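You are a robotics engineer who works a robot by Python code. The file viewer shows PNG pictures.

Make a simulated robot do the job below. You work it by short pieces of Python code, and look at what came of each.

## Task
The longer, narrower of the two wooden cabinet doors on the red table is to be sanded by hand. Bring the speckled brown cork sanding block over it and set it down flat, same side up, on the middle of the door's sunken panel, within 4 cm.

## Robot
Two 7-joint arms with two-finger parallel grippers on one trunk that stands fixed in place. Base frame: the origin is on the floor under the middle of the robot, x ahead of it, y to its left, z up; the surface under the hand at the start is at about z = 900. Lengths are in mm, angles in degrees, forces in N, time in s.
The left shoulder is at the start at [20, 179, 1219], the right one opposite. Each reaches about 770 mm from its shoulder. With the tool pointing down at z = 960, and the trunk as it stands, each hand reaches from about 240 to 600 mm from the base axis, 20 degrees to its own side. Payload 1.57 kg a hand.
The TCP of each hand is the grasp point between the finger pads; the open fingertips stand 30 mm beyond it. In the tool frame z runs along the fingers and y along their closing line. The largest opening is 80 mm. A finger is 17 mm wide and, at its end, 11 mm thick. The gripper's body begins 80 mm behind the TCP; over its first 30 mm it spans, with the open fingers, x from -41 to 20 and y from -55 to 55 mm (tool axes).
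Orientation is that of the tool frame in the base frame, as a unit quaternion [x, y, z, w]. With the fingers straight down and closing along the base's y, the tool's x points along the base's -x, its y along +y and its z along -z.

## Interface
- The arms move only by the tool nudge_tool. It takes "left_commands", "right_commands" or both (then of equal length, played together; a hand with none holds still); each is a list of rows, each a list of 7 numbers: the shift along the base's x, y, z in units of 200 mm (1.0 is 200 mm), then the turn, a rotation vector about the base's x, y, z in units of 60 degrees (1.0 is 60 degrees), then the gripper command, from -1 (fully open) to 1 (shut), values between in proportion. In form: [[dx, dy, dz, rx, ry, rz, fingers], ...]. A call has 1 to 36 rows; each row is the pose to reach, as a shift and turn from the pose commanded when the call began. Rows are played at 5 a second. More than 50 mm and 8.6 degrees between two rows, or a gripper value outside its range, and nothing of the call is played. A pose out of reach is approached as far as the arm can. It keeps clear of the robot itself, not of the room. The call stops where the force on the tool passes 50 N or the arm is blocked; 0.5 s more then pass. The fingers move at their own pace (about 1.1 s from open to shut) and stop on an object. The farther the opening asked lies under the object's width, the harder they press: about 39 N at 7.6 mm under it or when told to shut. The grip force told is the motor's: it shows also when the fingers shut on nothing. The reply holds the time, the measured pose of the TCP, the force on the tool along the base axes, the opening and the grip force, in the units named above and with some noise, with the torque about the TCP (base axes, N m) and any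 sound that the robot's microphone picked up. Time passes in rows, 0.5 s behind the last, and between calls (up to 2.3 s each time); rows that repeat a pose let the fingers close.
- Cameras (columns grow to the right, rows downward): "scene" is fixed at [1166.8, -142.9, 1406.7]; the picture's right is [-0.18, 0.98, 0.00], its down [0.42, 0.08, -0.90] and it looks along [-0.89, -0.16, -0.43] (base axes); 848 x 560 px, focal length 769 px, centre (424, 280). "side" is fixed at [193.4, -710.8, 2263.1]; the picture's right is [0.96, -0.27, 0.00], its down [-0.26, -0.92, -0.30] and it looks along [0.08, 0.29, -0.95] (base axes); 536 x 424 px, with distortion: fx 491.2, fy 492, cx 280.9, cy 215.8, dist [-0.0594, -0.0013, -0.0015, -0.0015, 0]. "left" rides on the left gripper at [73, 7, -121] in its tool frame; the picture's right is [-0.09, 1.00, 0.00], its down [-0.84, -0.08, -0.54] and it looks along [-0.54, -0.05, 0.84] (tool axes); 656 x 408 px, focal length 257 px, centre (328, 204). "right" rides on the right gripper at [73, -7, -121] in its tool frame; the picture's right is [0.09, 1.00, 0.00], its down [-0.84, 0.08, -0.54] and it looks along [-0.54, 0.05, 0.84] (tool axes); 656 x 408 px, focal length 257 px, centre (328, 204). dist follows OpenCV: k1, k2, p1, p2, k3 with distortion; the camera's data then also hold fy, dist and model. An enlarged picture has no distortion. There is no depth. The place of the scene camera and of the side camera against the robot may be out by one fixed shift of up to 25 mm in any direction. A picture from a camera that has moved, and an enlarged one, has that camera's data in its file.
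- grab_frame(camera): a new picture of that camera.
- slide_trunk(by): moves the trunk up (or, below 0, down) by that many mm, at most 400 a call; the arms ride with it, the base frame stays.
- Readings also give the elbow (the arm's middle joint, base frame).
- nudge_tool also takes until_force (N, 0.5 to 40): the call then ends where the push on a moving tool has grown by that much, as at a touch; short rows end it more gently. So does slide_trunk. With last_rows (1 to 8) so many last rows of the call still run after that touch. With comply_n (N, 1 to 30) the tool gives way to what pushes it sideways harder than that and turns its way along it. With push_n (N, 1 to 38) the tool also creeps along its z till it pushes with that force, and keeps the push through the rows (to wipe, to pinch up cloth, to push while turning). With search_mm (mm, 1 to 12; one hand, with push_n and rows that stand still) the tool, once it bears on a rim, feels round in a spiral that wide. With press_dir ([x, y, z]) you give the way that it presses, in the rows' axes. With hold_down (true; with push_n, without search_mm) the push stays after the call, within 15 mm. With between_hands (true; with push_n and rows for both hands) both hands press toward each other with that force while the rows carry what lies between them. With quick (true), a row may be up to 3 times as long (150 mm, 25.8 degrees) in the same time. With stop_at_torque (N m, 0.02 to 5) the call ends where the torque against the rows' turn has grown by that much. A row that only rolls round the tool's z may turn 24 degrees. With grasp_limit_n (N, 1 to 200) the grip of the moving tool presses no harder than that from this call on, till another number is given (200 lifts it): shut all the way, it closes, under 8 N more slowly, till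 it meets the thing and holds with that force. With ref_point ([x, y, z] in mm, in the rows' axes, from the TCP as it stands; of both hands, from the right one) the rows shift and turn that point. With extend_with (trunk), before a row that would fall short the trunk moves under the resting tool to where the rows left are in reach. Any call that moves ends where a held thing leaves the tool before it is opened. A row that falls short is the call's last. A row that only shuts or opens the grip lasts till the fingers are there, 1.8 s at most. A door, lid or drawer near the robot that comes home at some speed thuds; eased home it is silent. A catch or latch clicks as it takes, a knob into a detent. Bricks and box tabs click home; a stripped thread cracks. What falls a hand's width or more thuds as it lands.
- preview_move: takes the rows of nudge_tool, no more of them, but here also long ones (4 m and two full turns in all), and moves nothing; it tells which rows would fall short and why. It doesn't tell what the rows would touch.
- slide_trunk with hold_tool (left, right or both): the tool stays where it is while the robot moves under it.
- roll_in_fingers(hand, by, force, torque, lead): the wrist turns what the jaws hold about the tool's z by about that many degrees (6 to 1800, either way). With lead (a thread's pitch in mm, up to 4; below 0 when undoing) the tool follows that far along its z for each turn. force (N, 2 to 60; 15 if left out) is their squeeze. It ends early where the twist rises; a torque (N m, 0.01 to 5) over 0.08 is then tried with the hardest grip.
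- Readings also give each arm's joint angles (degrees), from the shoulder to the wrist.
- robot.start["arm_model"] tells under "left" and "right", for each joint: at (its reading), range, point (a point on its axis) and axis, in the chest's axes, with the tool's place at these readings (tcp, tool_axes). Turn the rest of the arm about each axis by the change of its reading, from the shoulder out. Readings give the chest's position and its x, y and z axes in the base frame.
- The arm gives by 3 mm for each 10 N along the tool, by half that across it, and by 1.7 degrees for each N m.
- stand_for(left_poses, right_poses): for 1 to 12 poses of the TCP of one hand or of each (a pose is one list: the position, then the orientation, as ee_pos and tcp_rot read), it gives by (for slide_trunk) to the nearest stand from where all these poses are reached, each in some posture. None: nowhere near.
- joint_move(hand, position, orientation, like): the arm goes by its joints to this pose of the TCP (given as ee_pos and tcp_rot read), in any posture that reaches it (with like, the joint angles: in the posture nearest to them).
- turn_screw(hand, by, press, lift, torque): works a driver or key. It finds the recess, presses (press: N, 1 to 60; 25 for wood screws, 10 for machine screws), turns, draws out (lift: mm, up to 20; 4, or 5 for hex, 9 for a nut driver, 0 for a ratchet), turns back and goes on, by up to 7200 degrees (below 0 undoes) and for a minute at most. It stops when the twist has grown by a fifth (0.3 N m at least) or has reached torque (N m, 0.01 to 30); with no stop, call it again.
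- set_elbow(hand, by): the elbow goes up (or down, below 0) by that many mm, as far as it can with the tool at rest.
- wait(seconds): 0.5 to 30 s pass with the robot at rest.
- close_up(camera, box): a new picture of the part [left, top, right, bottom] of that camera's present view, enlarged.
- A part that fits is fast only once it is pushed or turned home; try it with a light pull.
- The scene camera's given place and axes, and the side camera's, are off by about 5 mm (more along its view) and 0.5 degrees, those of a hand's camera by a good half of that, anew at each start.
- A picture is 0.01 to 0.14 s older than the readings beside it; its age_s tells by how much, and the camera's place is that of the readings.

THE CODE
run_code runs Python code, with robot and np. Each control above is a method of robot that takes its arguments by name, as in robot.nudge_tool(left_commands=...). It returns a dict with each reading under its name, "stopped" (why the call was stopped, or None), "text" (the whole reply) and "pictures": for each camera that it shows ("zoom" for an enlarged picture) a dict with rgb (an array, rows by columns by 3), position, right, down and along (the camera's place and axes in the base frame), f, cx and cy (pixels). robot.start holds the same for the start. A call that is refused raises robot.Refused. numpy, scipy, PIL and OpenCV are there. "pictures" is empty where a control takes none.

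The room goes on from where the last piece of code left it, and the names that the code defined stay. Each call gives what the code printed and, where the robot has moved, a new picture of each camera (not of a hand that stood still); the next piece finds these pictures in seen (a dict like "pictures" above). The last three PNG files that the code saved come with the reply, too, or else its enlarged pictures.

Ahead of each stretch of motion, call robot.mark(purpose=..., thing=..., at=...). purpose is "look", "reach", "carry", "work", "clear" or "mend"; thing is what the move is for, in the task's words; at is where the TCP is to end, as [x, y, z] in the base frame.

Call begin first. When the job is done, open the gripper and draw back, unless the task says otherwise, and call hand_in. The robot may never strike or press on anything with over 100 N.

Request:
begin()

```text
The code runs in /workdir/runs/start0.
time_s: 0.0
left_ee_pos: [399.1, -26.0, 1215.9]
left_tcp_rot: [0.0, 1.0, 0.0, 0.001]
left_ft_force: [-0.7, 0.4, -0.3]
left_torque: [0.01, 0.0, 0.02]
left_width: 79.7
left_grip_force: 0.1
left_joint angles: [105.6, 8.1, -69.8, 75.0, 100.2, -115.2, 71.9]
left_elbow: [298.5, 195.8, 1308.6]
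right_ee_pos: [231.0, -327.9, 1146.2]
right_tcp_rot: [0.0, 1.0, 0.0, 0.0]
right_ft_force: [-0.4, -0.4, -0.2]
right_torque: [0.0, 0.02, -0.02]
right_width: 80.1
right_grip_force: 0.2
right_joint angles: [30.2, 110.7, -9.2, 129.2, -61.9, 95.2, -146.6]
right_elbow: [-3.8, -450.5, 1320.0]
trunk travel left (down, up): [-273.0, 297.0]
chest position: [-0.9, -0.4, 1218.9]
chest axes: [[1.0, 0.0002, 0.0], [-0.0002, 1.0, 0.0], [0.0, 0.0, 1.0]]
at 0 s; pictures: scene, right, left, side
```

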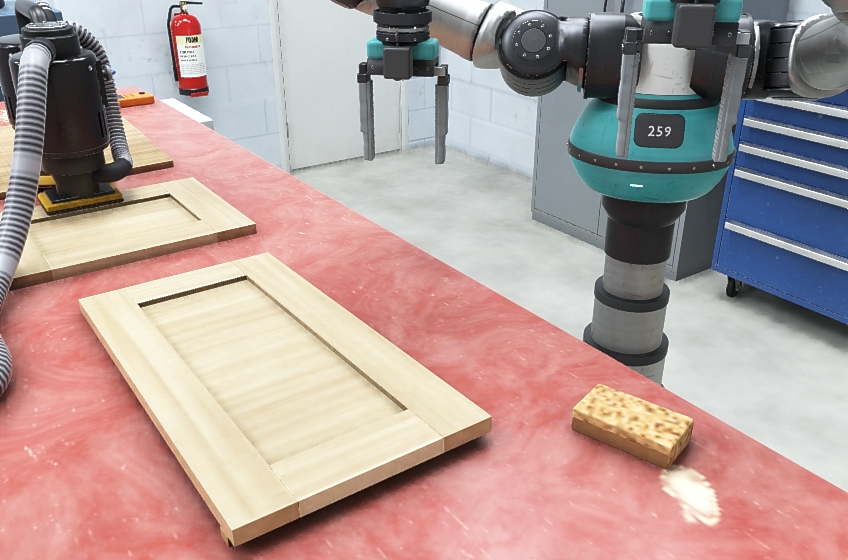

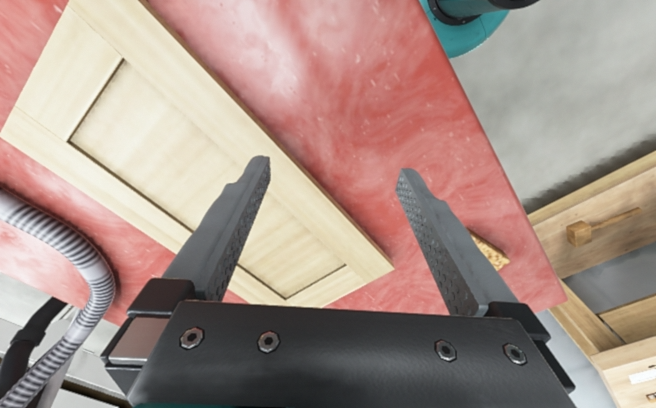

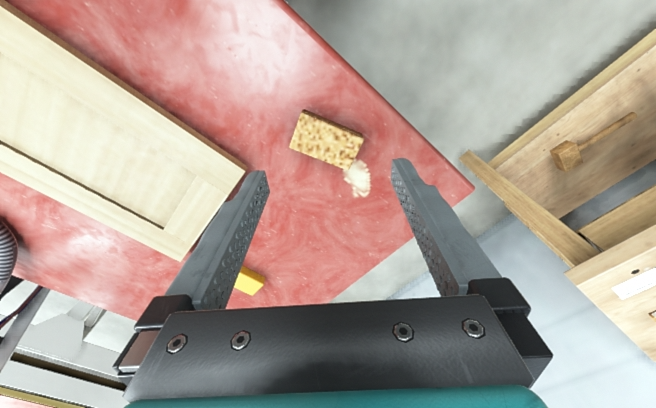

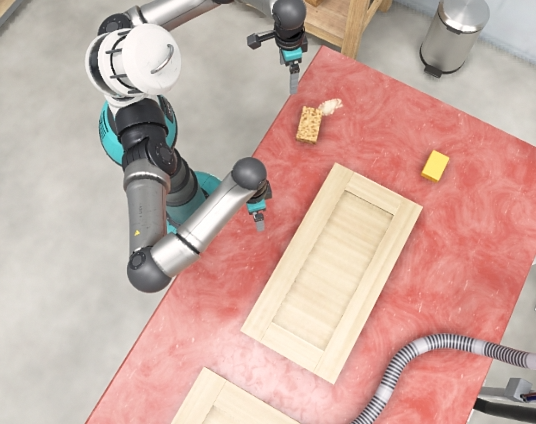

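```python
from PIL import Image
import cv2
S=robot.start
print(S.keys())
for k,p in S['pictures'].items():
    print(k,{a:(b if a!='rgb' else b.shape) for a,b in p.items()})
print(S['arm_model'])
z1=robot.close_up(camera='scene',box=[550,360,750,540])
z2=robot.close_up(camera='left',box=[270,90,390,200])
z3=robot.close_up(camera='side',box=[280,85,360,155])
for z in (z1,z2,z3):
    print({a:(b if a!='rgb' else b.shape) for a,b in z['pictures']['zoom'].items()})
```

```text
dict_keys(['stopped', 'text', 'time_s', 'left_ee_pos', 'left_tcp_rot', 'left_ft_force', 'left_torque', 'left_width', 'left_grip_force', 'left_joint angles', 'left_elbow', 'right_ee_pos', 'right_tcp_rot', 'right_ft_force', 'right_torque', 'right_width', 'right_grip_force', 'right_joint angles', 'right_elbow', 'trunk travel left (down, up)', 'chest position', 'chest axes', 'pictures', 'arm_model'])
scene {'position': array([1166.8, -142.9, 1406.7]), 'right': array([-0.1764,  0.9843,  0.    ]), 'down': array([ 0.4225,  0.0757, -0.9032]), 'along': array([-0.889 , -0.1594, -0.4293]), 'f': 769.3, 'cx': 424.0, 'cy': 280.0, 'age_s': 0.027, 'rgb': (560, 848, 3)}
right {'position': array([ 157.6, -334.6, 1266.5]), 'right': array([-9.240e-02,  9.957e-01,  9.000e-04]), 'down': array([0.8367, 0.0771, 0.5421]), 'along': array([ 0.5397,  0.0509, -0.8403]), 'f': 256.8, 'cx': 328.0, 'cy': 204.0, 'age_s': 0.018, 'rgb': (408, 656, 3)}
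left {'position': array([ 327.3,  -19.3, 1337.7]), 'right': array([0.0913, 0.9958, 0.0013]), 'down': array([ 0.8369, -0.0774,  0.5419]), 'along': array([ 0.5397, -0.0484, -0.8405]), 'f': 256.8, 'cx': 328.0, 'cy': 204.0, 'age_s': 0.037, 'rgb': (408, 656, 3)}
side {'position': array([ 193.4, -710.8, 2263.1]), 'right': array([ 0.9619, -0.2734,  0.    ]), 'down': array([-0.2611, -0.9185, -0.2971]), 'along': array([ 0.0812,  0.2858, -0.9548]), 'f': 491.2, 'cx': 280.9, 'cy': 215.8, 'fy': 492.0, 'dist': array([-0.0594, -0.0013, -0.0015, -0.0015,  0.    ]), 'model': 'radial', 'age_s': 0.024, 'rgb': (424, 536, 3)}
{'left': {'at': [105.56, 8.13, -69.75, 74.98, 100.24, -115.17, 71.92], 'range': [[-66.0, 170.0], [-23.0, 147.0], [-147.0, 147.0], [2.0, 144.0], [-164.0, 164.0], [-115.0, 115.0], [-172.0, 172.0]], 'point': [[20.0, 113.2, 0.0], [20.0, 179.2, 0.0], [103.3, 191.6, 23.2], [298.7, 194.1, 87.8], [348.7, 130.8, 128.9], [400.0, -26.5, 206.6], [400.0, -26.5, 151.6]], 'axis': [[0.0, -1.0, 0.0], [-0.2683, 0.0, 0.9633], [-0.9537, -0.1414, -0.2656], [0.2989, -0.3426, -0.8907], [-0.281, 0.8604, -0.4252], [-0.9506, -0.3104, 0.0], [0.0001, -0.0001, 1.0]], 'slides': [False, False, False, False, False, False, False], 'tcp': [400.0, -26.5, -3.4], 'tool_axes': [[-1.0, -0.0001, 0.0001], [-0.0001, 1.0, 0.0001], [-0.0001, 0.0001, -1.0]]}, 'right': {'at': [30.2, 110.72, -9.19, 129.25, -61.89, 95.24, -146.63], 'range': [[-66.0, 170.0], [-23.0, 147.0], [-147.0, 147.0], [2.0, 144.0], [-164.0, 164.0], [-115.0, 115.0], [-172.0, 172.0]], 'point': [[20.0, -113.2, 0.0], [20.0, -179.2, 0.0], [4.5, -260.9, 26.7], [-5.5, -453.2, 99.4], [78.7, -427.6, 120.6], [230.7, -327.4, 137.2], [230.7, -327.4, 82.2]], 'axis': [[0.0, -1.0, 0.0], [-0.8643, 0.0, -0.503], [-0.1779, -0.9353, 0.3058], [-0.3264, 0.3492, 0.8784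], [0.8315, 0.548, 0.0911], [-0.5503, 0.835, 0.0], [-0.0002, -0.0001, -1.0]], 'slides': [False, False, False, False, False, False, False], 'tcp': [230.7, -327.4, -72.8], 'tool_axes': [[-1.0, -0.0004, 0.0002], [-0.0004, 1.0, -0.0001], [-0.0002, -0.0001, -1.0]]}}
{'position': array([1166.8, -142.9, 1406.7]), 'right': array([-0.1764,  0.9843,  0.    ]), 'down': array([ 0.4225,  0.0757, -0.9032]), 'along': array([-0.889 , -0.1594, -0.4293]), 'f': 2393.4, 'cx': -279.1, 'cy': -248.9, 'age_s': 0.027, 'rgb': (560, 848, 3)}
{'position': array([ 327.3,  -19.3, 1337.7]), 'right': array([0.0913, 0.9958, 0.0013]), 'down': array([ 0.8369, -0.0774,  0.5419]), 'along': array([ 0.5397, -0.0484, -0.8405]), 'f': 952.5, 'cx': 320.6, 'cy': 422.8, 'age_s': 0.037, 'rgb': (408, 656, 3)}
{'position': array([ 193.4, -710.8, 2263.1]), 'right': array([ 0.9619, -0.2734,  0.    ]), 'down': array([-0.2611, -0.9185, -0.2971]), 'along': array([ 0.0812,  0.2858, -0.9548]), 'f': 2934.0, 'cx': 32.8, 'cy': 783.8, 'age_s': 0.024, 'rgb': (421, 536, 3)}
at 0 s; pictures: 002_zoom.png, 003_zoom.png, 004_zoom.png
```

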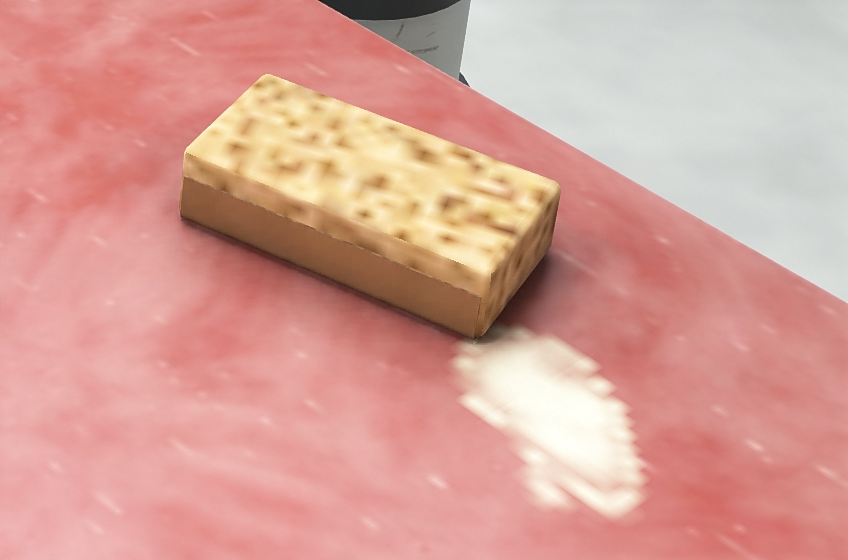

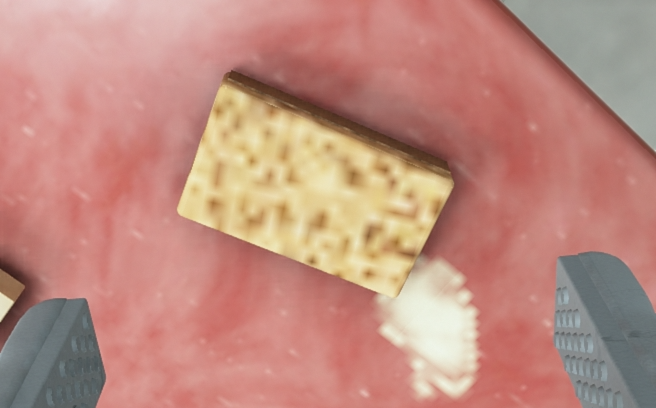

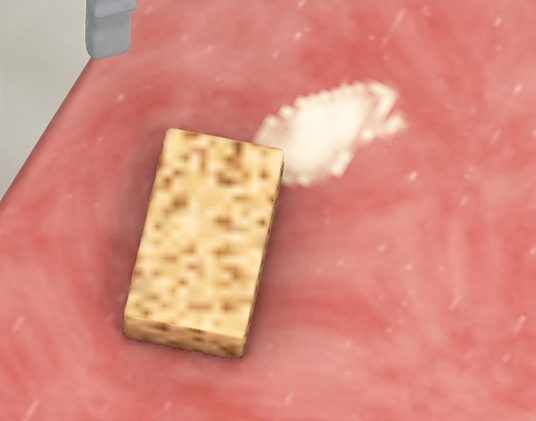

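```python
def ray(p,u,v):
    if 'dist' in p and p.get('dist') is not None:
        K=np.array([[p['f'],0,p['cx']],[0,p.get('fy',p['f']),p['cy']],[0,0,1]])
        x,y=cv2.undistortPoints(np.array([[[u,v]]],float),K,np.array(p['dist'],float))[0,0]
    else:
        x,y=(u-p['cx'])/p['f'],(v-p['cy'])/p['f']
    d=p['along']+x*p['right']+y*p['down']
    return np.array(p['position']),d/np.linalg.norm(d)
def onz(p,u,v,z):
    o,d=ray(p,u,v); return o+d*(z-o[2])/d[2]
def tri(rs):
    A=np.zeros((3,3));b=np.zeros(3)
    for o,d in rs:
        M=np.eye(3)-np.outer(d,d);A+=M;b+=M@o
    x=np.linalg.solve(A,b)
    return x,[round(float(np.linalg.norm(np.cross(x-o,d))),1) for o,d in rs]
np.set_printoptions(precision=1,suppress=True)
Z1,Z2,Z3=[z['pictures']['zoom'] for z in (z1,z2,z3)]
sc=[(266,73),(561,183),(488,276),(184,151)]
lf=[(225,76),(454,181),(397,298),(177,211)]
sd=[(124,316),(167,128),(284,149),(244,339)]
for a,b,c in zip(sc,lf,sd):
    print(tri([ray(Z1,*a),ray(Z2,*b),ray(Z3,*c)]),tri([ray(Z1,*a),ray(Z2,*b)]), onz(Z1,*a,930),onz(Z2,*b,930),onz(Z3,*c,930))
print(onz(Z1,181,216,900),onz(Z1,479,339,900))
d1=robot.close_up(camera='scene',box=[60,240,510,560])['pictures']['zoom']
d2=robot.close_up(camera='side',box=[200,150,470,400])['pictures']['zoom']
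d3=robot.close_up(camera='scene',box=[0,90,300,300])['pictures']['zoom']
```

```text
(array([416.5, -76.8, 926.6]), [5.6, 9.8, 9.3]) (array([415.1, -72.3, 931.1]), [6.0, 6.0]) [411.8 -78.  930. ] [416.  -66.5 930. ] [417.8 -88.3 930. ]
(array([468.3,  17.9, 929.4]), [3.6, 9.0, 9.1]) (array([467.1,  21.7, 933.2]), [4.8, 4.8]) [462.8  17.9 930. ] [469.1  26.9 930. ] [468.8   7.4 930. ]
(array([522.5, -10.1, 928.3]), [4.1, 9.6, 8.6]) (array([521.1,  -6.4, 931.8]), [5.7, 5.7]) [518.8 -11.7 930. ] [523.   -0.7 930. ] [522.8 -20.5 930. ]
(array([ 471.5, -106. ,  927. ]), [5.5, 9.2, 8.8]) (array([ 470.4, -101.6,  931.4]), [5.7, 5.7]) [ 466.4 -107.   930. ] [471.4 -96.2 930. ] [ 471.8 -116.8  930. ]
[ 462.3 -105.6  900. ] [512.3  -9.9 900. ]
at 0 s; pictures: 005_zoom.png, 006_zoom.png, 007_zoom.png
```

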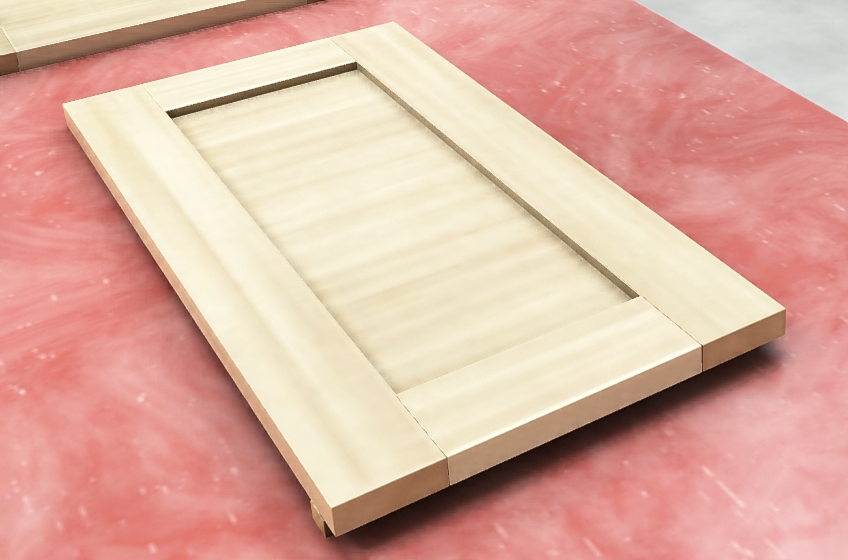

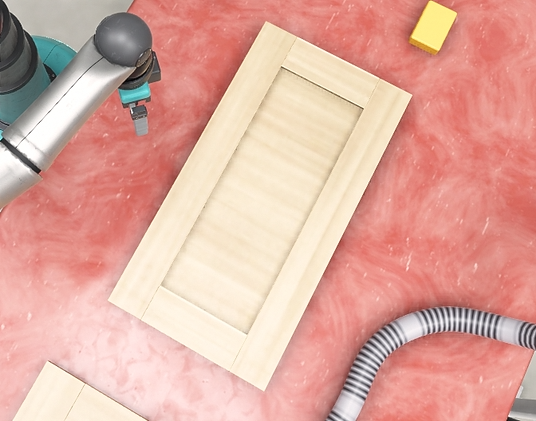

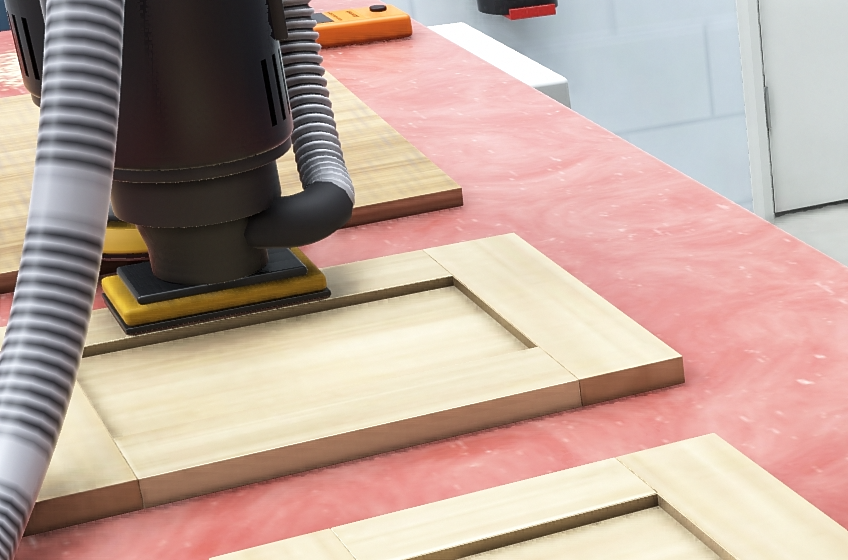

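```python
P=S['pictures']
so=[(394,22),(786,308),(332,508),(63,104)]
do=[(108,299),(266,21),(411,95),(264,390)]
si=[(357,62),(640,296),(397,395),(165,111)]
di=[(161,285),(281,66),(364,108),(248,335)]
for a,b in zip(so+si,do+di):
    print(tri([ray(d1,*a),ray(d2,*b)]),onz(d1,*a,930),onz(d2,*b,930))
print('door 2')
for a in [(514,233),(683,356),(580,379),(138,480),(453,276),(538,347),(424,250)]:
    print(a,onz(d3,*a,920),onz(d3,*a,930))
r1=robot.close_up(camera='right',box=[0,0,420,320])['pictures']['zoom']
l1=robot.close_up(camera='left',box=[0,60,280,290])['pictures']['zoom']
```

```text
(array([ 114.6, -584.4,  924.6]), [2.8, 2.8]) [ 124.5 -577.3  930. ] [ 116.1 -587.4  930. ]
(array([ 504.6, -194.2,  934.6]), [4.4, 4.4]) [ 495.1 -190.8  930. ] [ 506.5 -197.   930. ]
(array([ 703.1, -395.1,  931.3]), [2.9, 2.9]) [ 700.3 -393.3  930. ] [ 705.  -397.3  930. ]
(array([ 313.6, -785.4,  923.5]), [2.3, 2.3]) [ 324.2 -774.7  930. ] [ 314.3 -786.9  930. ]
(array([ 202. , -585.5,  924.8]), [3.8, 3.8]) [ 210.  -577.7  930. ] [ 203.6 -589.4  930. ]
(array([ 504.1, -282.2,  932.3]), [3.8, 3.8]) [ 498.4 -279.6  930. ] [ 505.7 -285.3  930. ]
(array([ 617. , -394.5,  931.5]), [3.5, 3.5]) [ 613.3 -392.3  930. ] [ 619.  -397.3  930. ]
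(array([ 313.7, -698.8,  924.9]), [3.3, 3.3]) [ 321.2 -690.   930. ] [ 315.  -701.7  930. ]
door 2
(514, 233) [-239.6 -876.4  920. ] [-210.7 -861.4  930. ]
(683, 356) [ -15.3 -652.2  920. ] [   9.  -641.7  930. ]
(580, 379) [  34.5 -701.7  920. ] [  57.8 -690.2  930. ]
(138, 480) [ 223.7 -885.1  920. ] [ 243.  -869.8  930. ]
(453, 276) [-137.5 -875.2  920. ] [-110.7 -860.1  930. ]
(538, 347) [ -14.  -752.6  920. ] [  10.3 -740.   930. ]
(424, 250) [-189.1 -924.6  920. ] [-161.2 -908.5  930. ]
at 0 s; pictures: 008_zoom.png, 009_zoom.png
```

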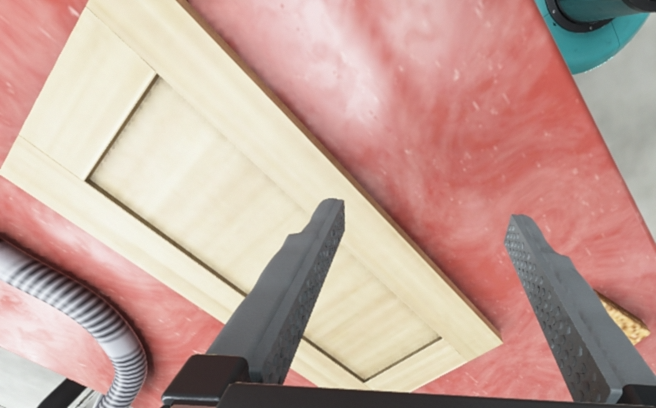

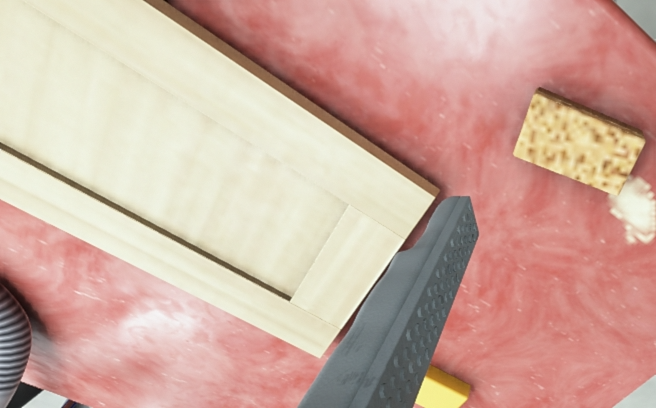

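```python
ri=[(157,74),(442,337),(364,382),(86,180)]
for a in ri: print('R',onz(r1,*a,930))
print('R outer',onz(r1,502,343,930))
for a in [(348,204),(290,301),(437,194),(320,358)]: print('L',onz(l1,*a,930))
print(tri([ray(r1,442,337),ray(l1,348,204)]),tri([ray(r1,364,382),ray(l1,290,301)]),tri([ray(r1,502,343),ray(l1,437,194)]))
from scipy.spatial.transform import Rotation as R
R0=R.from_quat([0,1,0,0])
def q(yaw): return list((R.from_euler('z',yaw,degrees=True)*R0).as_quat())
for yb,yd in [(61,45),(-119,-135),(61,61),(61,0)]:
    for h in ('left','right'):
        print(h,yb,yd,robot.stand_for(**{h+'_poses':[[469,-36,938]+q(yb),[409,-488,960]+q(yd)]}))
```

```text
R [ 198.  -565.1  930. ]
R [ 501.9 -267.9  930. ]
R [ 614.2 -379.5  930. ]
R [ 305.8 -672.6  930. ]
R outer [ 506.1 -178.9  930. ]
L [ 507.3 -268.2  930. ]
L [ 620.  -378.8  930. ]
L [ 504.8 -177.4  930. ]
L [ 710.4 -381.1  930. ]
(array([ 506.6, -268.1,  927.7]), [1.8, 1.8]) (array([ 621.3, -380.7,  926.2]), [1.3, 1.3]) (array([ 505.9, -178.3,  929.3]), [0.8, 0.8])
left 61 45 {'stopped': None, 'text': 'by: None', 'by': None, 'pictures': {}}
right 61 45 {'stopped': None, 'text': 'by: 0.0', 'by': 0.0, 'pictures': {}}
left -119 -135 {'stopped': None, 'text': 'by: None', 'by': None, 'pictures': {}}
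right -119 -135 {'stopped': None, 'text': 'by: 0.0', 'by': 0.0, 'pictures': {}}
left 61 61 {'stopped': None, 'text': 'by: None', 'by': None, 'pictures': {}}
right 61 61 {'stopped': None, 'text': 'by: 0.0', 'by': 0.0, 'pictures': {}}
left 61 0 {'stopped': None, 'text': 'by: None', 'by': None, 'pictures': {}}
right 61 0 {'stopped': None, 'text': 'by: 0.0', 'by': 0.0, 'pictures': {}}
at 0 s; pictures: scene, side
```

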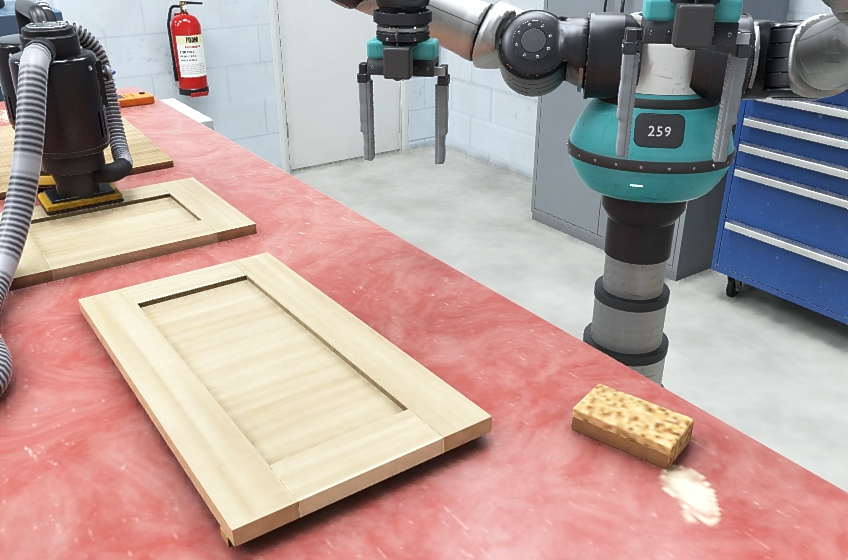

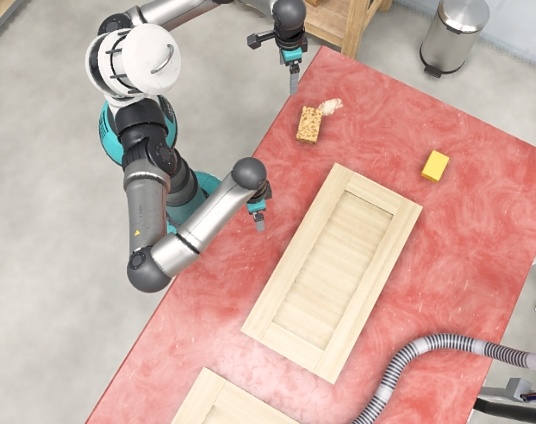

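```python
def ease(t): 
    t=np.clip(t,0,1); return t*t*(3-2*t)
def row(d,yaw,g): return [float(d[0])/200,float(d[1])/200,float(d[2])/200,0,0,float(yaw)/60,g]
pr=np.array(S['right_ee_pos']); pl=np.array(S['left_ee_pos'])
pre=np.array([470,-34,1005.])
N=23
def mk(yaw):
    Rr=[];Lr=[]
    for i in range(1,N+1):
        t=i/N
        d=(pre-pr)*ease(t); d[2]=(pre-pr)[2]*ease((t-0.15)/0.85)
        Rr.append(row(d,yaw*ease(t),-1))
        Lr.append(row(np.array([0,190,0.])*ease(t/0.6),0,-1))
    return Lr,Rr
for y in (61,-119):
    Lr,Rr=mk(y)
    print(y,robot.preview_move(left_commands=Lr,right_commands=Rr)['text'])
    print(y,'right only',robot.preview_move(right_commands=Rr)['text'])
```

```text
61 right hand would fall short: row 19, 20, 21, 22, 23 (row 19: joint 7 at its end (1 is at the shoulder); short by 14.0 mm and 2.0 degrees; the last pose is in reach with the trunk moved by 50.0 mm; with extend_with the robot looks for a place from which the rows are in reach)
61 right only right hand would fall short: row 15, 16, 17, 18, 19, 20, 21, 22, 23 (row 15: the arm would meet the other arm; short by 7.0 mm and 1.0 degrees; the last pose is in reach with the trunk moved by 50.0 mm; with extend_with the robot looks for a place from which the rows are in reach)
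-119 right hand would fall short: row 17, 18, 19, 20, 21, 22, 23 (row 17: joint 1, 2 at its end (1 is at the shoulder); short by 24.0 mm and 6.0 degrees; the last pose is in reach with the trunk moved by 50.0 mm; with extend_with the robot looks for a place from which the rows are in reach)
-119 right only right hand would fall short: row 15, 16, 17, 18, 19, 20, 21, 22, 23 (row 15: the arm would meet the other arm; short by 6.0 mm and 2.0 degrees; the last pose is in reach with the trunk moved by 50.0 mm; with extend_with the robot looks for a place from which the rows are in reach)
at 0 s; pictures: scene, side
```

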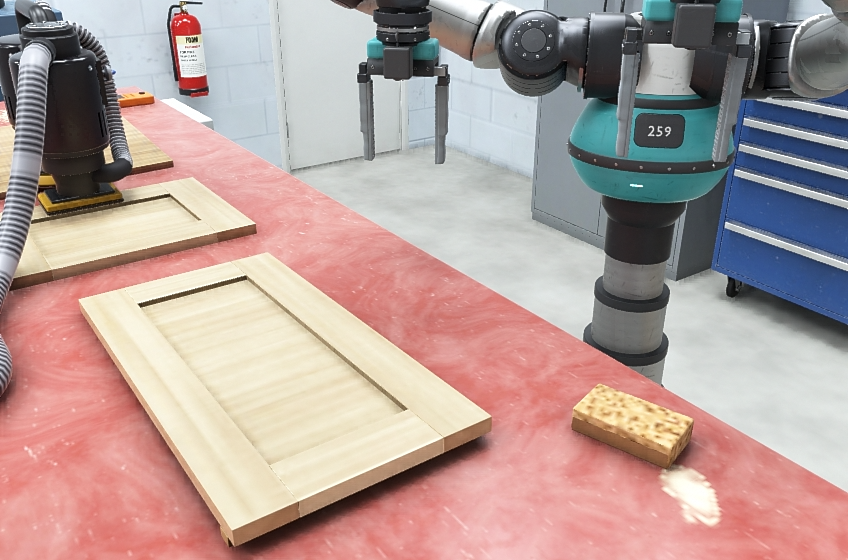

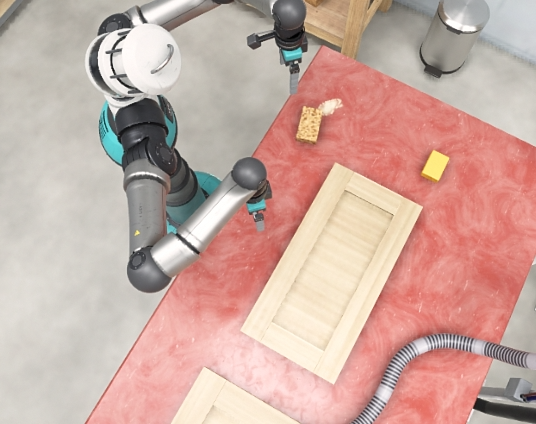

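```python
from scipy.optimize import least_squares
M=S['arm_model']; chest=np.array(S['chest position'])
def fk(h,qq,ch=chest):
    m=M[h]; Rm=np.eye(3); t=np.zeros(3); pts=[]
    for i in range(7):
        p=np.array(m['point'][i]); a=np.array(m['axis'][i]); a=a/np.linalg.norm(a)
        pts.append(Rm@p+t+ch)
        Ri=R.from_rotvec(a*np.radians(qq[i]-m['at'][i])).as_matrix()
        t=t+Rm@(p-Ri@p); Rm=Rm@Ri
    return Rm@np.array(m['tcp'])+t+ch, Rm@np.array(m['tool_axes']).T, np.array(pts)
def ik(h,pos,quat,q0,w=0.003,ch=chest):
    rg=np.array(M[h]['range']); Rt=R.from_quat(quat).as_matrix()
    def f(x):
        p,Rm,_=fk(h,x,ch)
        return np.r_[p-pos,np.degrees(R.from_matrix(Rm@Rt.T).as_rotvec())*3,w*(x-q0)]
    s=least_squares(f,np.clip(q0,rg[:,0]+.1,rg[:,1]-.1),bounds=(rg[:,0],rg[:,1]))
    return s.x,np.linalg.norm(s.fun[:6])
q0=np.array(M['right']['at'])
rng=np.random.default_rng(0); rg=np.array(M['right']['range'])
for yaw in (61,-119):
    sols=[]
    for k in range(40):
        qi=q0 if k==0 else rng.uniform(rg[:,0],rg[:,1])
        x,e=ik('right',pre,q(yaw),qi)
        if e<1: sols.append((np.abs(x-q0).max(),np.linalg.norm(x-q0),x,fk('right',x)[2][3]))
    sols.sort(key=lambda s:s[1])
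    print(yaw)
    for s in sols[:14]: print(round(s[0]),round(s[1]),s[2],s[3])
```

```text
61
210 303 [  65.7   10.4  -50.1   77.    55.5 -115.   -11. ] [ 291.2 -210.8 1115.9]
210 303 [  65.7   10.4  -50.1   77.    55.5 -115.   -11. ] [ 291.2 -210.8 1115.9]
210 303 [  65.7   10.4  -50.1   77.    55.5 -115.   -11. ] [ 291.2 -210.8 1115.9]
206 305 [  69.4   13.1  -57.    77.    62.4 -110.8   -8.2] [ 295.1 -222.6 1131.8]
187 313 [ 87.4  18.8 -86.7  77.   87.1 -91.8  -3. ] [ 303.6 -246.9 1207.7]
316 346 [  65.7   10.4  -50.1   77.  -124.5  115.   169. ] [ 291.2 -210.9 1115.9]
316 346 [  65.7   10.4  -50.1   77.  -124.5  115.   169. ] [ 291.2 -210.9 1115.9]
316 346 [  65.7   10.4  -50.1   77.  -124.5  115.   169. ] [ 291.2 -210.9 1115.9]
319 348 [  69.8   13.4  -57.6   77.  -117.   110.4  172. ] [ 295.5 -223.6 1133.5]
306 371 [ 121.3    1.4 -147.    77.   -35.5   55.   158.9] [ 280.4 -171.1 1350.3]
306 371 [ 121.4    1.4 -147.    77.   -35.5   55.   158.9] [ 280.4 -171.1 1350.3]
-119
144 205 [ 86.8  18.8 -85.6  77.  -93.7  92.5  -3. ] [ 303.6 -246.7 1204.9]
144 210 [ 93.8  18.6 -96.9  77.  -85.2  85.3  -3.1] [ 303.6 -246.1 1234.5]
142 219 [ 102.7   16.5 -111.3   77.   -73.7   76.1   -4.8] [ 301.  -237.1 1272. ]
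142 219 [ 103.3   16.3 -112.2   77.   -72.9   75.5   -5. ] [ 300.8 -236.2 1274.4]
141 222 [ 105.9   15.1 -116.7   77.   -69.1   72.6   -6.1] [ 299.3 -231.2 1285.6]
136 232 [ 113.7   10.  -130.7   76.9  -55.4   63.9  -11. ] [ 292.4 -209.2 1319. ]
138 245 [ 121.3    1.3 -147.    76.9  -35.5   55.   -21.1] [ 280.4 -171.  1350.3]
138 245 [ 121.3    1.3 -147.    76.9  -35.5   55.   -21.1] [ 280.4 -171.  1350.3]
138 245 [ 121.3    1.3 -147.    76.9  -35.5   55.   -21.1] [ 280.4 -171.  1350.3]
316 416 [  65.7   10.4  -50.1   77.    55.5 -115.   169. ] [ 291.2 -210.7 1115.9]
316 416 [  65.7   10.4  -50.1   77.    55.5 -115.   169. ] [ 291.2 -210.7 1115.9]
316 416 [  65.7   10.4  -50.1   77.    55.5 -115.   169. ] [ 291.2 -210.7 1115.9]
319 438 [ 109.7   13.  -123.2   77.   117.   -68.5  172. ] [ 296.5 -222.2 1301.6]
319 438 [ 109.7   13.  -123.2   77.   117.   -68.5  172. ] [ 296.5 -222.2 1301.6]
at 0 s; pictures: none, as the robot has not moved
```

```python
qg,_=ik('right',pre,q(-119),np.array([93.8,18.6,-96.9,77,-85.2,85.3,-3.1]))
for t in np.linspace(0,1,11):
    p,Rm,pts=fk('right',q0+(qg-q0)*t)
    print(round(t,1),p,Rm[:,2].round(2),pts[3],pts[5])
Rr=[];Lr=[]
Rs=R.from_quat(S['right_tcp_rot'])
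for i in range(1,N+1):
    t=i/N
    p,Rm,_=fk('right',q0+(qg-q0)*ease(t))
    rv=np.degrees((R.from_matrix(Rm)*Rs.inv()).as_rotvec())
    Rr.append([float(v) for v in np.r_[(p-pr)/200,rv/60,-1]])
    Lr.append(row(np.array([0,190,0.])*ease(t/0.6),0,-1))
print(robot.preview_move(left_commands=Lr,right_commands=Rr)['text'])
x=qg
for pos,yaw in [([470,-34,936],-119),([470,-50,1020],-119),([440,-250,1020],-127),([408,-473,1010],-135),([408,-473,955],-135),([408,-473,1080],-135)]:
    x,e=ik('right',np.array(pos),q(yaw),x); print(pos,x,round(e,2),fk('right',x)[2][3])
```

```text
0.0 [ 229.8 -327.8 1146.1] [-0. -0. -1.] [  -6.4 -453.6 1318.3] [ 229.8 -327.8 1356.1]
0.1 [ 257.3 -323.4 1124.5] [ 0.   0.2 -1. ] [  11.2 -466.7 1274.7] [ 251.6 -357.  1331.7]
0.2 [ 287.3 -309.7 1101.1] [ 0.   0.3 -1. ] [  38.3 -471.1 1235.3] [ 280.4 -371.  1301.9]
0.3 [ 318.3 -285.8 1078.1] [ 0.   0.4 -0.9] [  73.1 -466.7 1202.9] [ 315.1 -367.8 1271.4]
0.4 [ 348.3 -252.5 1057.2] [-0.   0.5 -0.9] [ 113.  -453.9 1179.3] [ 352.6 -347.3 1244.6]
0.5 [ 375.3 -212.3 1039.4] [-0.1  0.5 -0.9] [ 155.1 -433.2 1165.9] [ 389.3 -311.4 1224.1]
0.6 [ 398.2 -168.8 1025. ] [-0.1  0.5 -0.9] [ 196.6 -405.4 1162.9] [ 421.3 -263.2 1211.1]
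0.7 [ 417.  -125.9 1013.7] [-0.1  0.4 -0.9] [ 234.4 -371.5 1169.9] [ 446.  -207.1 1205.2]
0.8 [ 433.4  -87.7 1005.7] [-0.1  0.3 -0.9] [ 266.1 -332.9 1185.5] [ 462.  -147.7 1204.9]
0.9 [ 450.2  -56.7 1001.9] [-0.1  0.1 -1. ] [ 289.6 -290.6 1207.9] [ 469.5  -88.9 1208.6]
1.0 [ 470.  -34. 1005.] [ 0. -0. -1.] [ 303.6 -246.1 1234.5] [ 470.  -34. 1215.]
every row is in reach
[470, -34, 936] [  87.1   17.6 -100.2   74.8  -89.8   78.6   -3.5] 0.0 [ 304.5 -240.9 1199.2]
[470, -50, 1020] [ 95.4  21.4 -96.3  78.7 -84.2  86.8  -4.1] 0.0 [ 299.6 -259.4 1242.2]
[440, -250, 1020] [ 97.   53.6 -97.8  93.  -86.   87.7 -13.9] 0.0 [ 213.6 -397.3 1238.9]
[408, -473, 1010] [ 96.4  71.2 -98.9  71.7 -87.2  88.  -44.7] 0.0 [ 139.2 -446.3 1228. ]
[408, -473, 955] [  89.7   70.3 -101.    70.5  -86.3   79.4  -45.1] 0.0 [ 143.5 -444.3 1212.8]
[408, -473, 1080] [104.6  69.8 -96.3  69.6 -87.9  98.8 -45.3] 0.0 [ 142.7 -443.2 1248. ]
at 0 s; pictures: scene, side
```

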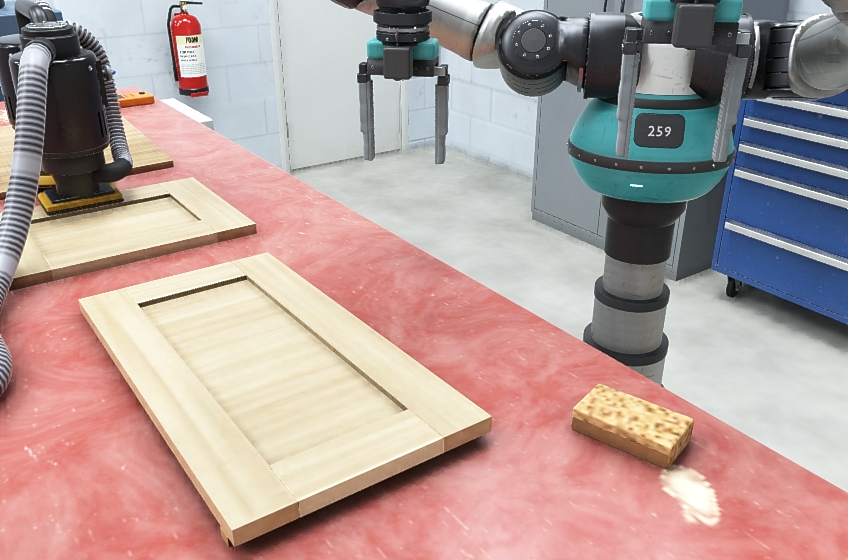

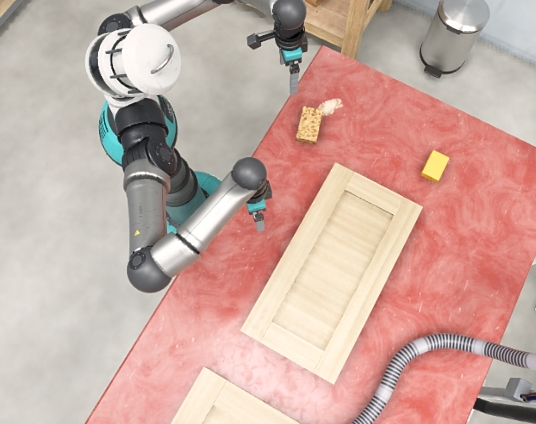

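```python
ext=[row(np.array(p)-pr,y,-1) for p,y in [([470,-34,934],-119),([470,-34,1000],-119),([440,-250,1020],-127),([408,-473,1000],-135),([408,-473,948],-135),([408,-473,1080],-135)]]
print(robot.preview_move(left_commands=Lr+[Lr[-1]]*len(ext),right_commands=Rr+ext)['text'])
A=np.array([[0]*7]+Rr)
print(np.linalg.norm(np.diff(A[:,:3],axis=0),axis=1).max()*200, max(np.degrees((R.from_rotvec(np.radians(A[i+1,3:6]*60))*R.from_rotvec(np.radians(A[i,3:6]*60)).inv()).magnitude()) for i in range(N)))
```

```text
every row is in reach
33.813951747421974 8.65826900486223
at 0 s; pictures: scene, side
```

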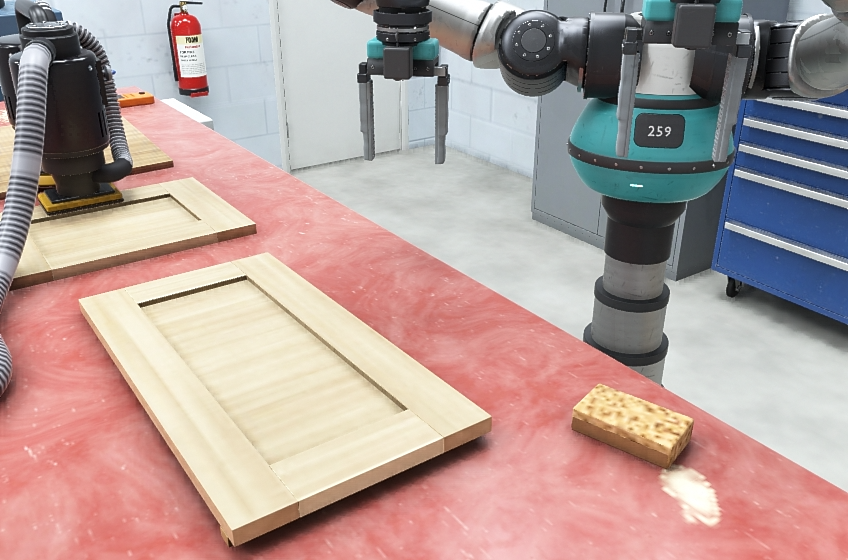

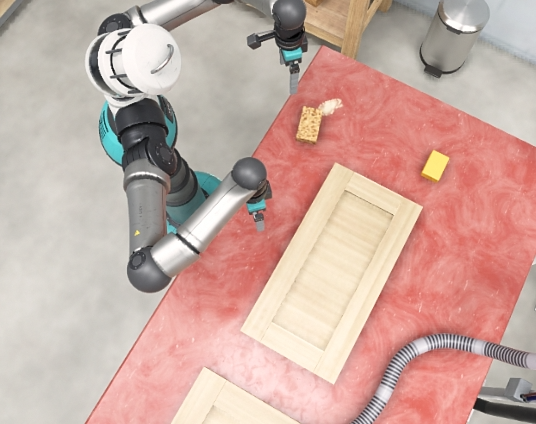

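```python
N=24
Rr=[];Lr=[]
for i in range(1,N+1):
    t=i/N
    p,Rm,_=fk('right',q0+(qg-q0)*ease(t))
    p=p+(pr-fk('right',q0)[0])*(1-ease(t))
    rv=np.degrees((R.from_matrix(Rm)*Rs.inv()).as_rotvec())
    Rr.append([float(v) for v in np.r_[(p-pr)/200,rv/60,-1]])
    Lr.append(row(np.array([0,190,0.])*ease(t/0.6),0,-1))
pv=robot.preview_move(left_commands=Lr+[Lr[-1]]*len(ext),right_commands=Rr+ext)['text']
print(pv)
if pv.startswith('every row'):
    robot.mark(purpose='reach',thing='cork sanding block',at=[470,-34,1005])
    r=robot.nudge_tool(left_commands=Lr,right_commands=Rr)
    print(r['text'])
```

```text
every row is in reach
time_s: 6.9
left_ee_pos: [399.3, 164.4, 1216.1]
left_tcp_rot: [0.0, 1.0, 0.0, 0.001]
left_ft_force: [0.2, -0.7, 0.1]
left_torque: [0.0, -0.01, 0.0]
left_width: 79.7
left_grip_force: 0.1
left_joint angles: [122.6, 41.3, -95.9, 91.2, 115.1, -105.0, 52.0]
left_elbow: [218.7, 348.7, 1344.4]
right_ee_pos: [470.1, -34.9, 1005.6]
right_tcp_rot: [0.86, 0.51, 0.0, -0.001]
right_ft_force: [0.7, 0.4, 0.2]
right_torque: [-0.02, 0.05, -0.01]
right_width: 80.1
right_grip_force: 0.0
right_joint angles: [87.4, 19.1, -86.8, 77.2, -92.7, 91.7, -3.2]
right_elbow: [303.1, -247.5, 1207.6]
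left joints allow a turn about the tool's z of: [220.0, -140.0]
right joints allow a turn about the tool's z of: [170.0, -170.0]
trunk travel left (down, up): [-273.0, 297.0]
chest position: [-0.9, -0.6, 1219.4]
chest axes: [[1.0, 0.0, 0.0], [0.0, 1.0, 0.0001], [0.0, -0.0001, 1.0]]
at 7 s; pictures: scene, right, left, side
```

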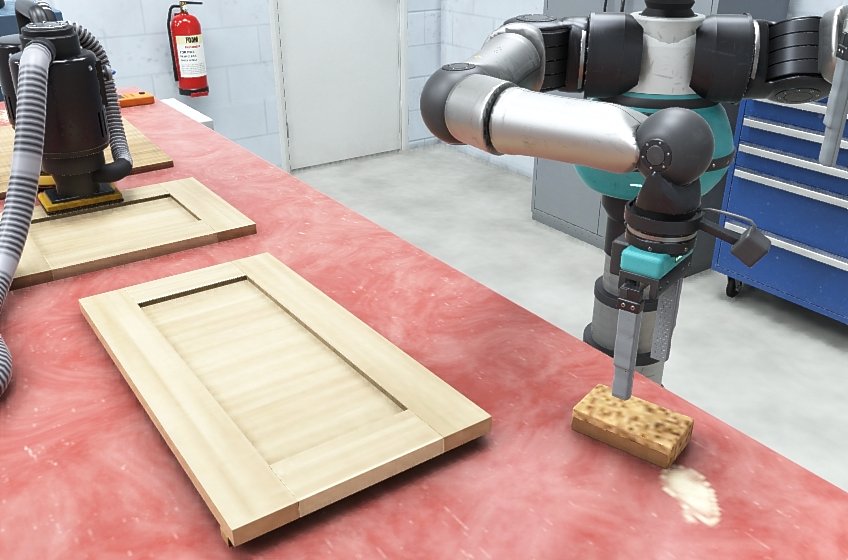

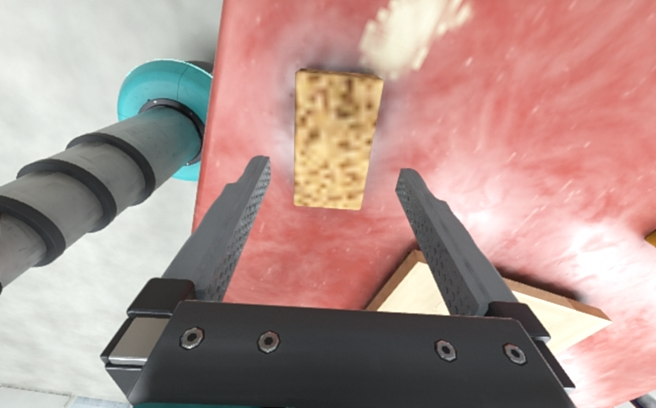

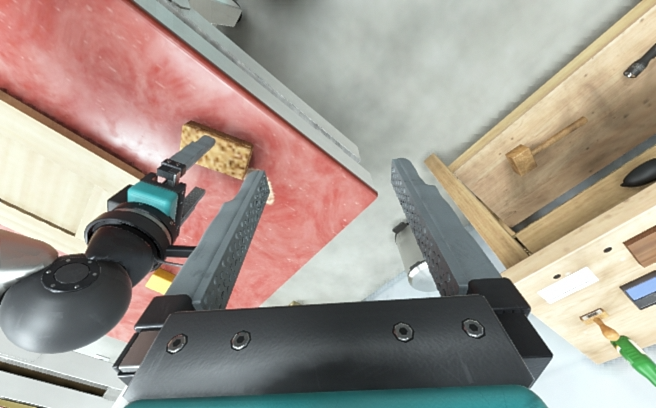

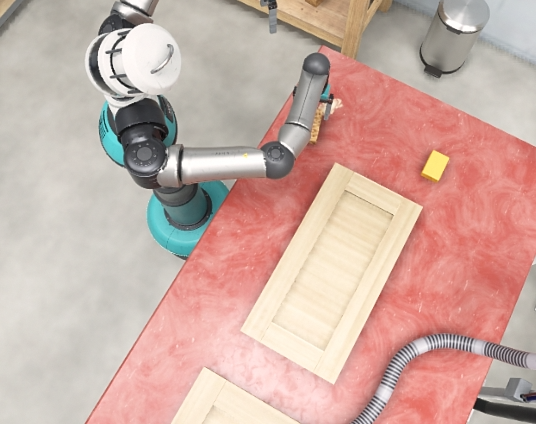

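```python
pR=seen['right']
rc=[(293.5,206),(296,71),(383,80),(360,210)]
for a,b in zip(rc,lf):
    print(tri([ray(pR,*a),ray(Z2,*b)]),onz(pR,*a,930))
# block height from the scene camera's vertical edges
for top,bot in [((184,151),(181,216)),((488,276),(479,339))]:
    T=onz(Z1,*top,930); o,d=ray(Z1,*bot)
    s=np.dot((T-o)[:2],d[:2])/np.dot(d[:2],d[:2]); print(o+s*d)
zz=robot.close_up(camera='right',box=[240,50,440,230])['pictures']['zoom']
zl=robot.close_up(camera='left',box=[160,105,280,195])['pictures']['zoom']
```

```text
(array([418.1, -69.4, 929.9]), [3.5, 3.5]) [419.7 -72.6 930. ]
(array([471.2,  25.8, 925.4]), [1.7, 1.7]) [472.4  24.4 930. ]
(array([523.7,  -2.5, 931.4]), [2.1, 2.1]) [525.1  -4.6 930. ]
(array([472.7, -97.6, 931.6]), [2.3, 2.3]) [ 474.  -100.8  930. ]
[ 466.4 -105.8  903. ]
[518.9 -11.2 905.1]
at 7 s; pictures: 031_zoom.png, 032_zoom.png
```

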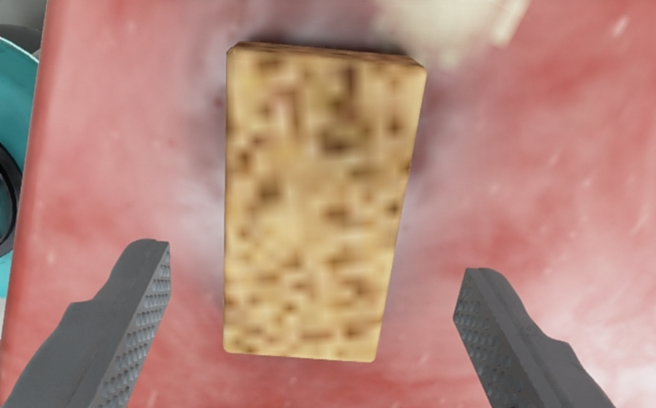

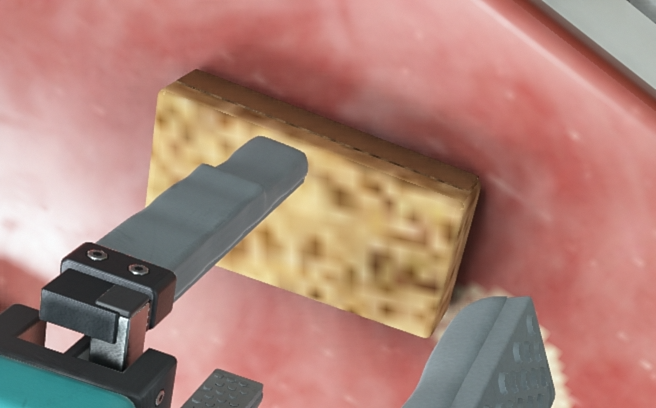

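```python
print(onz(zz,170,241,975.6),onz(zz,468,268,975.6))
g=np.array([472,-37.3,936.])
robot.mark(purpose='reach',thing='cork sanding block',at=list(g))
rows=[]
for i in range(1,7):
    t=i/6; d=(g-pre)*ease(t); d[:2]=(g-pre)[:2]*ease(t*2)
    rows.append(row(d,0,-1))
rows.append(row(g-pre,0,1))
r=robot.nudge_tool(right_commands=rows,grasp_limit_n=25)
print(r['text'])
```

```text
[442.4  -9.6 975.6] [515.4 -50.  975.6]
time_s: 9.4
left_ee_pos: [399.4, 164.6, 1216.1]
left_tcp_rot: [0.0, 1.0, 0.0, 0.001]
left_ft_force: [-0.1, 0.4, -1.1]
left_torque: [-0.01, 0.01, -0.01]
left_width: 79.7
left_grip_force: 0.1
left_joint angles: [122.6, 41.3, -95.9, 91.2, 115.1, -105.0, 52.0]
left_elbow: [221.9, 349.7, 1343.9]
right_ee_pos: [470.6, -36.9, 937.6]
right_tcp_rot: [0.862, 0.508, 0.0, -0.003]
right_ft_force: [0.4, 0.6, 0.2]
right_torque: [0.0, 0.02, -0.04]
right_width: 61.5
right_grip_force: 22.1
right_joint angles: [80.8, 18.5, -90.0, 74.8, -97.4, 84.9, -4.4]
right_elbow: [300.7, -244.8, 1177.5]
right joints allow a turn about the tool's z of: [180.0, -160.0]
trunk travel left (down, up): [-273.0, 297.0]
chest position: [-0.9, -0.4, 1219.4]
chest axes: [[1.0, 0.0, 0.0], [0.0, 1.0, 0.0], [0.0, 0.0, 1.0]]
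at 9 s; pictures: scene, right, side
```

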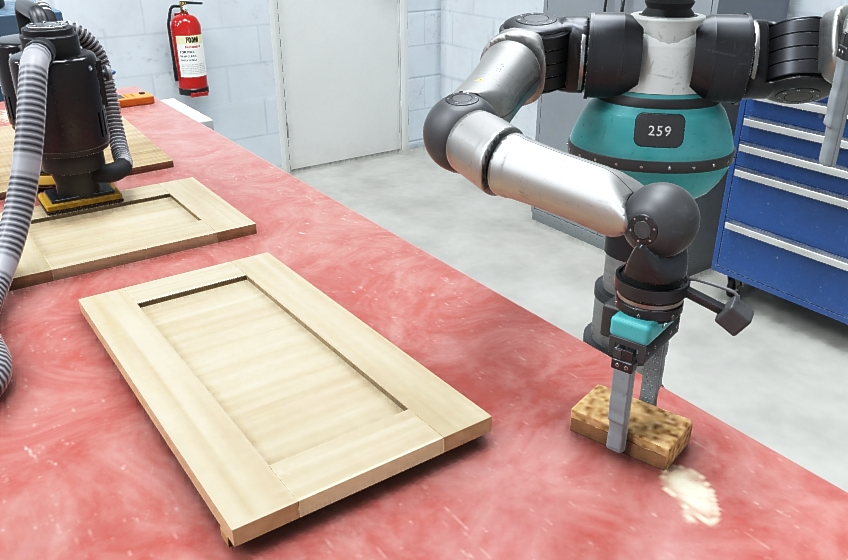

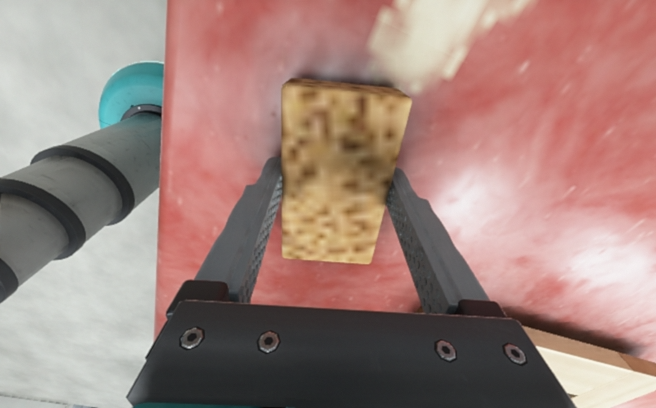

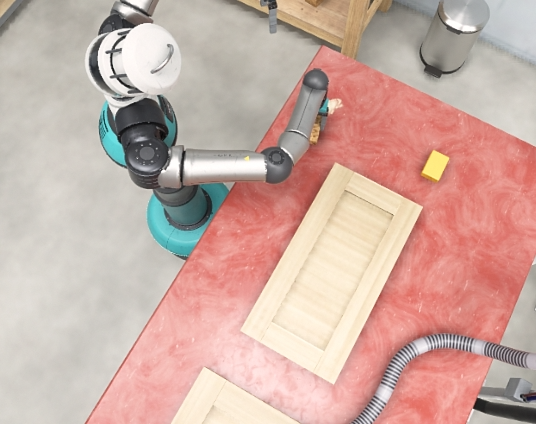

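```python
tgt=np.array([408,-473,976.])
rows=[];n=22
for i in range(1,n+1):
    t=i/n; s=ease((t-0.08)/0.87)
    d=(tgt-g)*s
    d[2]=85*ease(t/0.3)-(85-(tgt-g)[2])*ease((t-0.68)/0.32)
    rows.append(row(d,-16*s,1))
pv=robot.preview_move(right_commands=rows)['text'];print(pv)
if pv.startswith('every row'):
    robot.mark(purpose='carry',thing='cork sanding block',at=[408,-473,957])
    r=robot.nudge_tool(right_commands=rows)
    print(r['text'])
```

```text
every row is in reach
time_s: 11.8
left_ee_pos: [399.5, 164.9, 1216.0]
left_tcp_rot: [0.0, 1.0, 0.0, 0.001]
left_ft_force: [0.6, 0.1, -0.2]
left_torque: [-0.04, 0.0, -0.01]
left_width: 79.7
left_grip_force: 0.0
left_joint angles: [122.6, 41.3, -95.9, 91.2, 115.1, -105.0, 52.0]
left_elbow: [221.9, 349.7, 1343.9]
right_ee_pos: [447.0, -194.6, 1020.3]
right_tcp_rot: [0.886, 0.464, 0.002, -0.001]
right_ft_force: [0.2, 0.2, 0.3]
right_torque: [0.0, 0.01, -0.03]
right_width: 34.9
right_grip_force: 0.0
right_joint angles: [87.6, 46.3, -84.5, 92.8, -91.4, 93.5, -8.8]
right_elbow: [241.1, -368.1, 1212.7]
right joints allow a turn about the tool's z of: [180.0, -160.0]
trunk travel left (down, up): [-273.0, 297.0]
chest position: [-0.8, -0.1, 1219.4]
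chest axes: [[1.0, -0.0001, -0.0001], [0.0001, 1.0, -0.0003], [0.0001, 0.0003, 1.0]]
stopped in row 10 (right hand): the held thing left the tool; the commanded pose is now the measured one
at 12 s; pictures: scene, right, side
```

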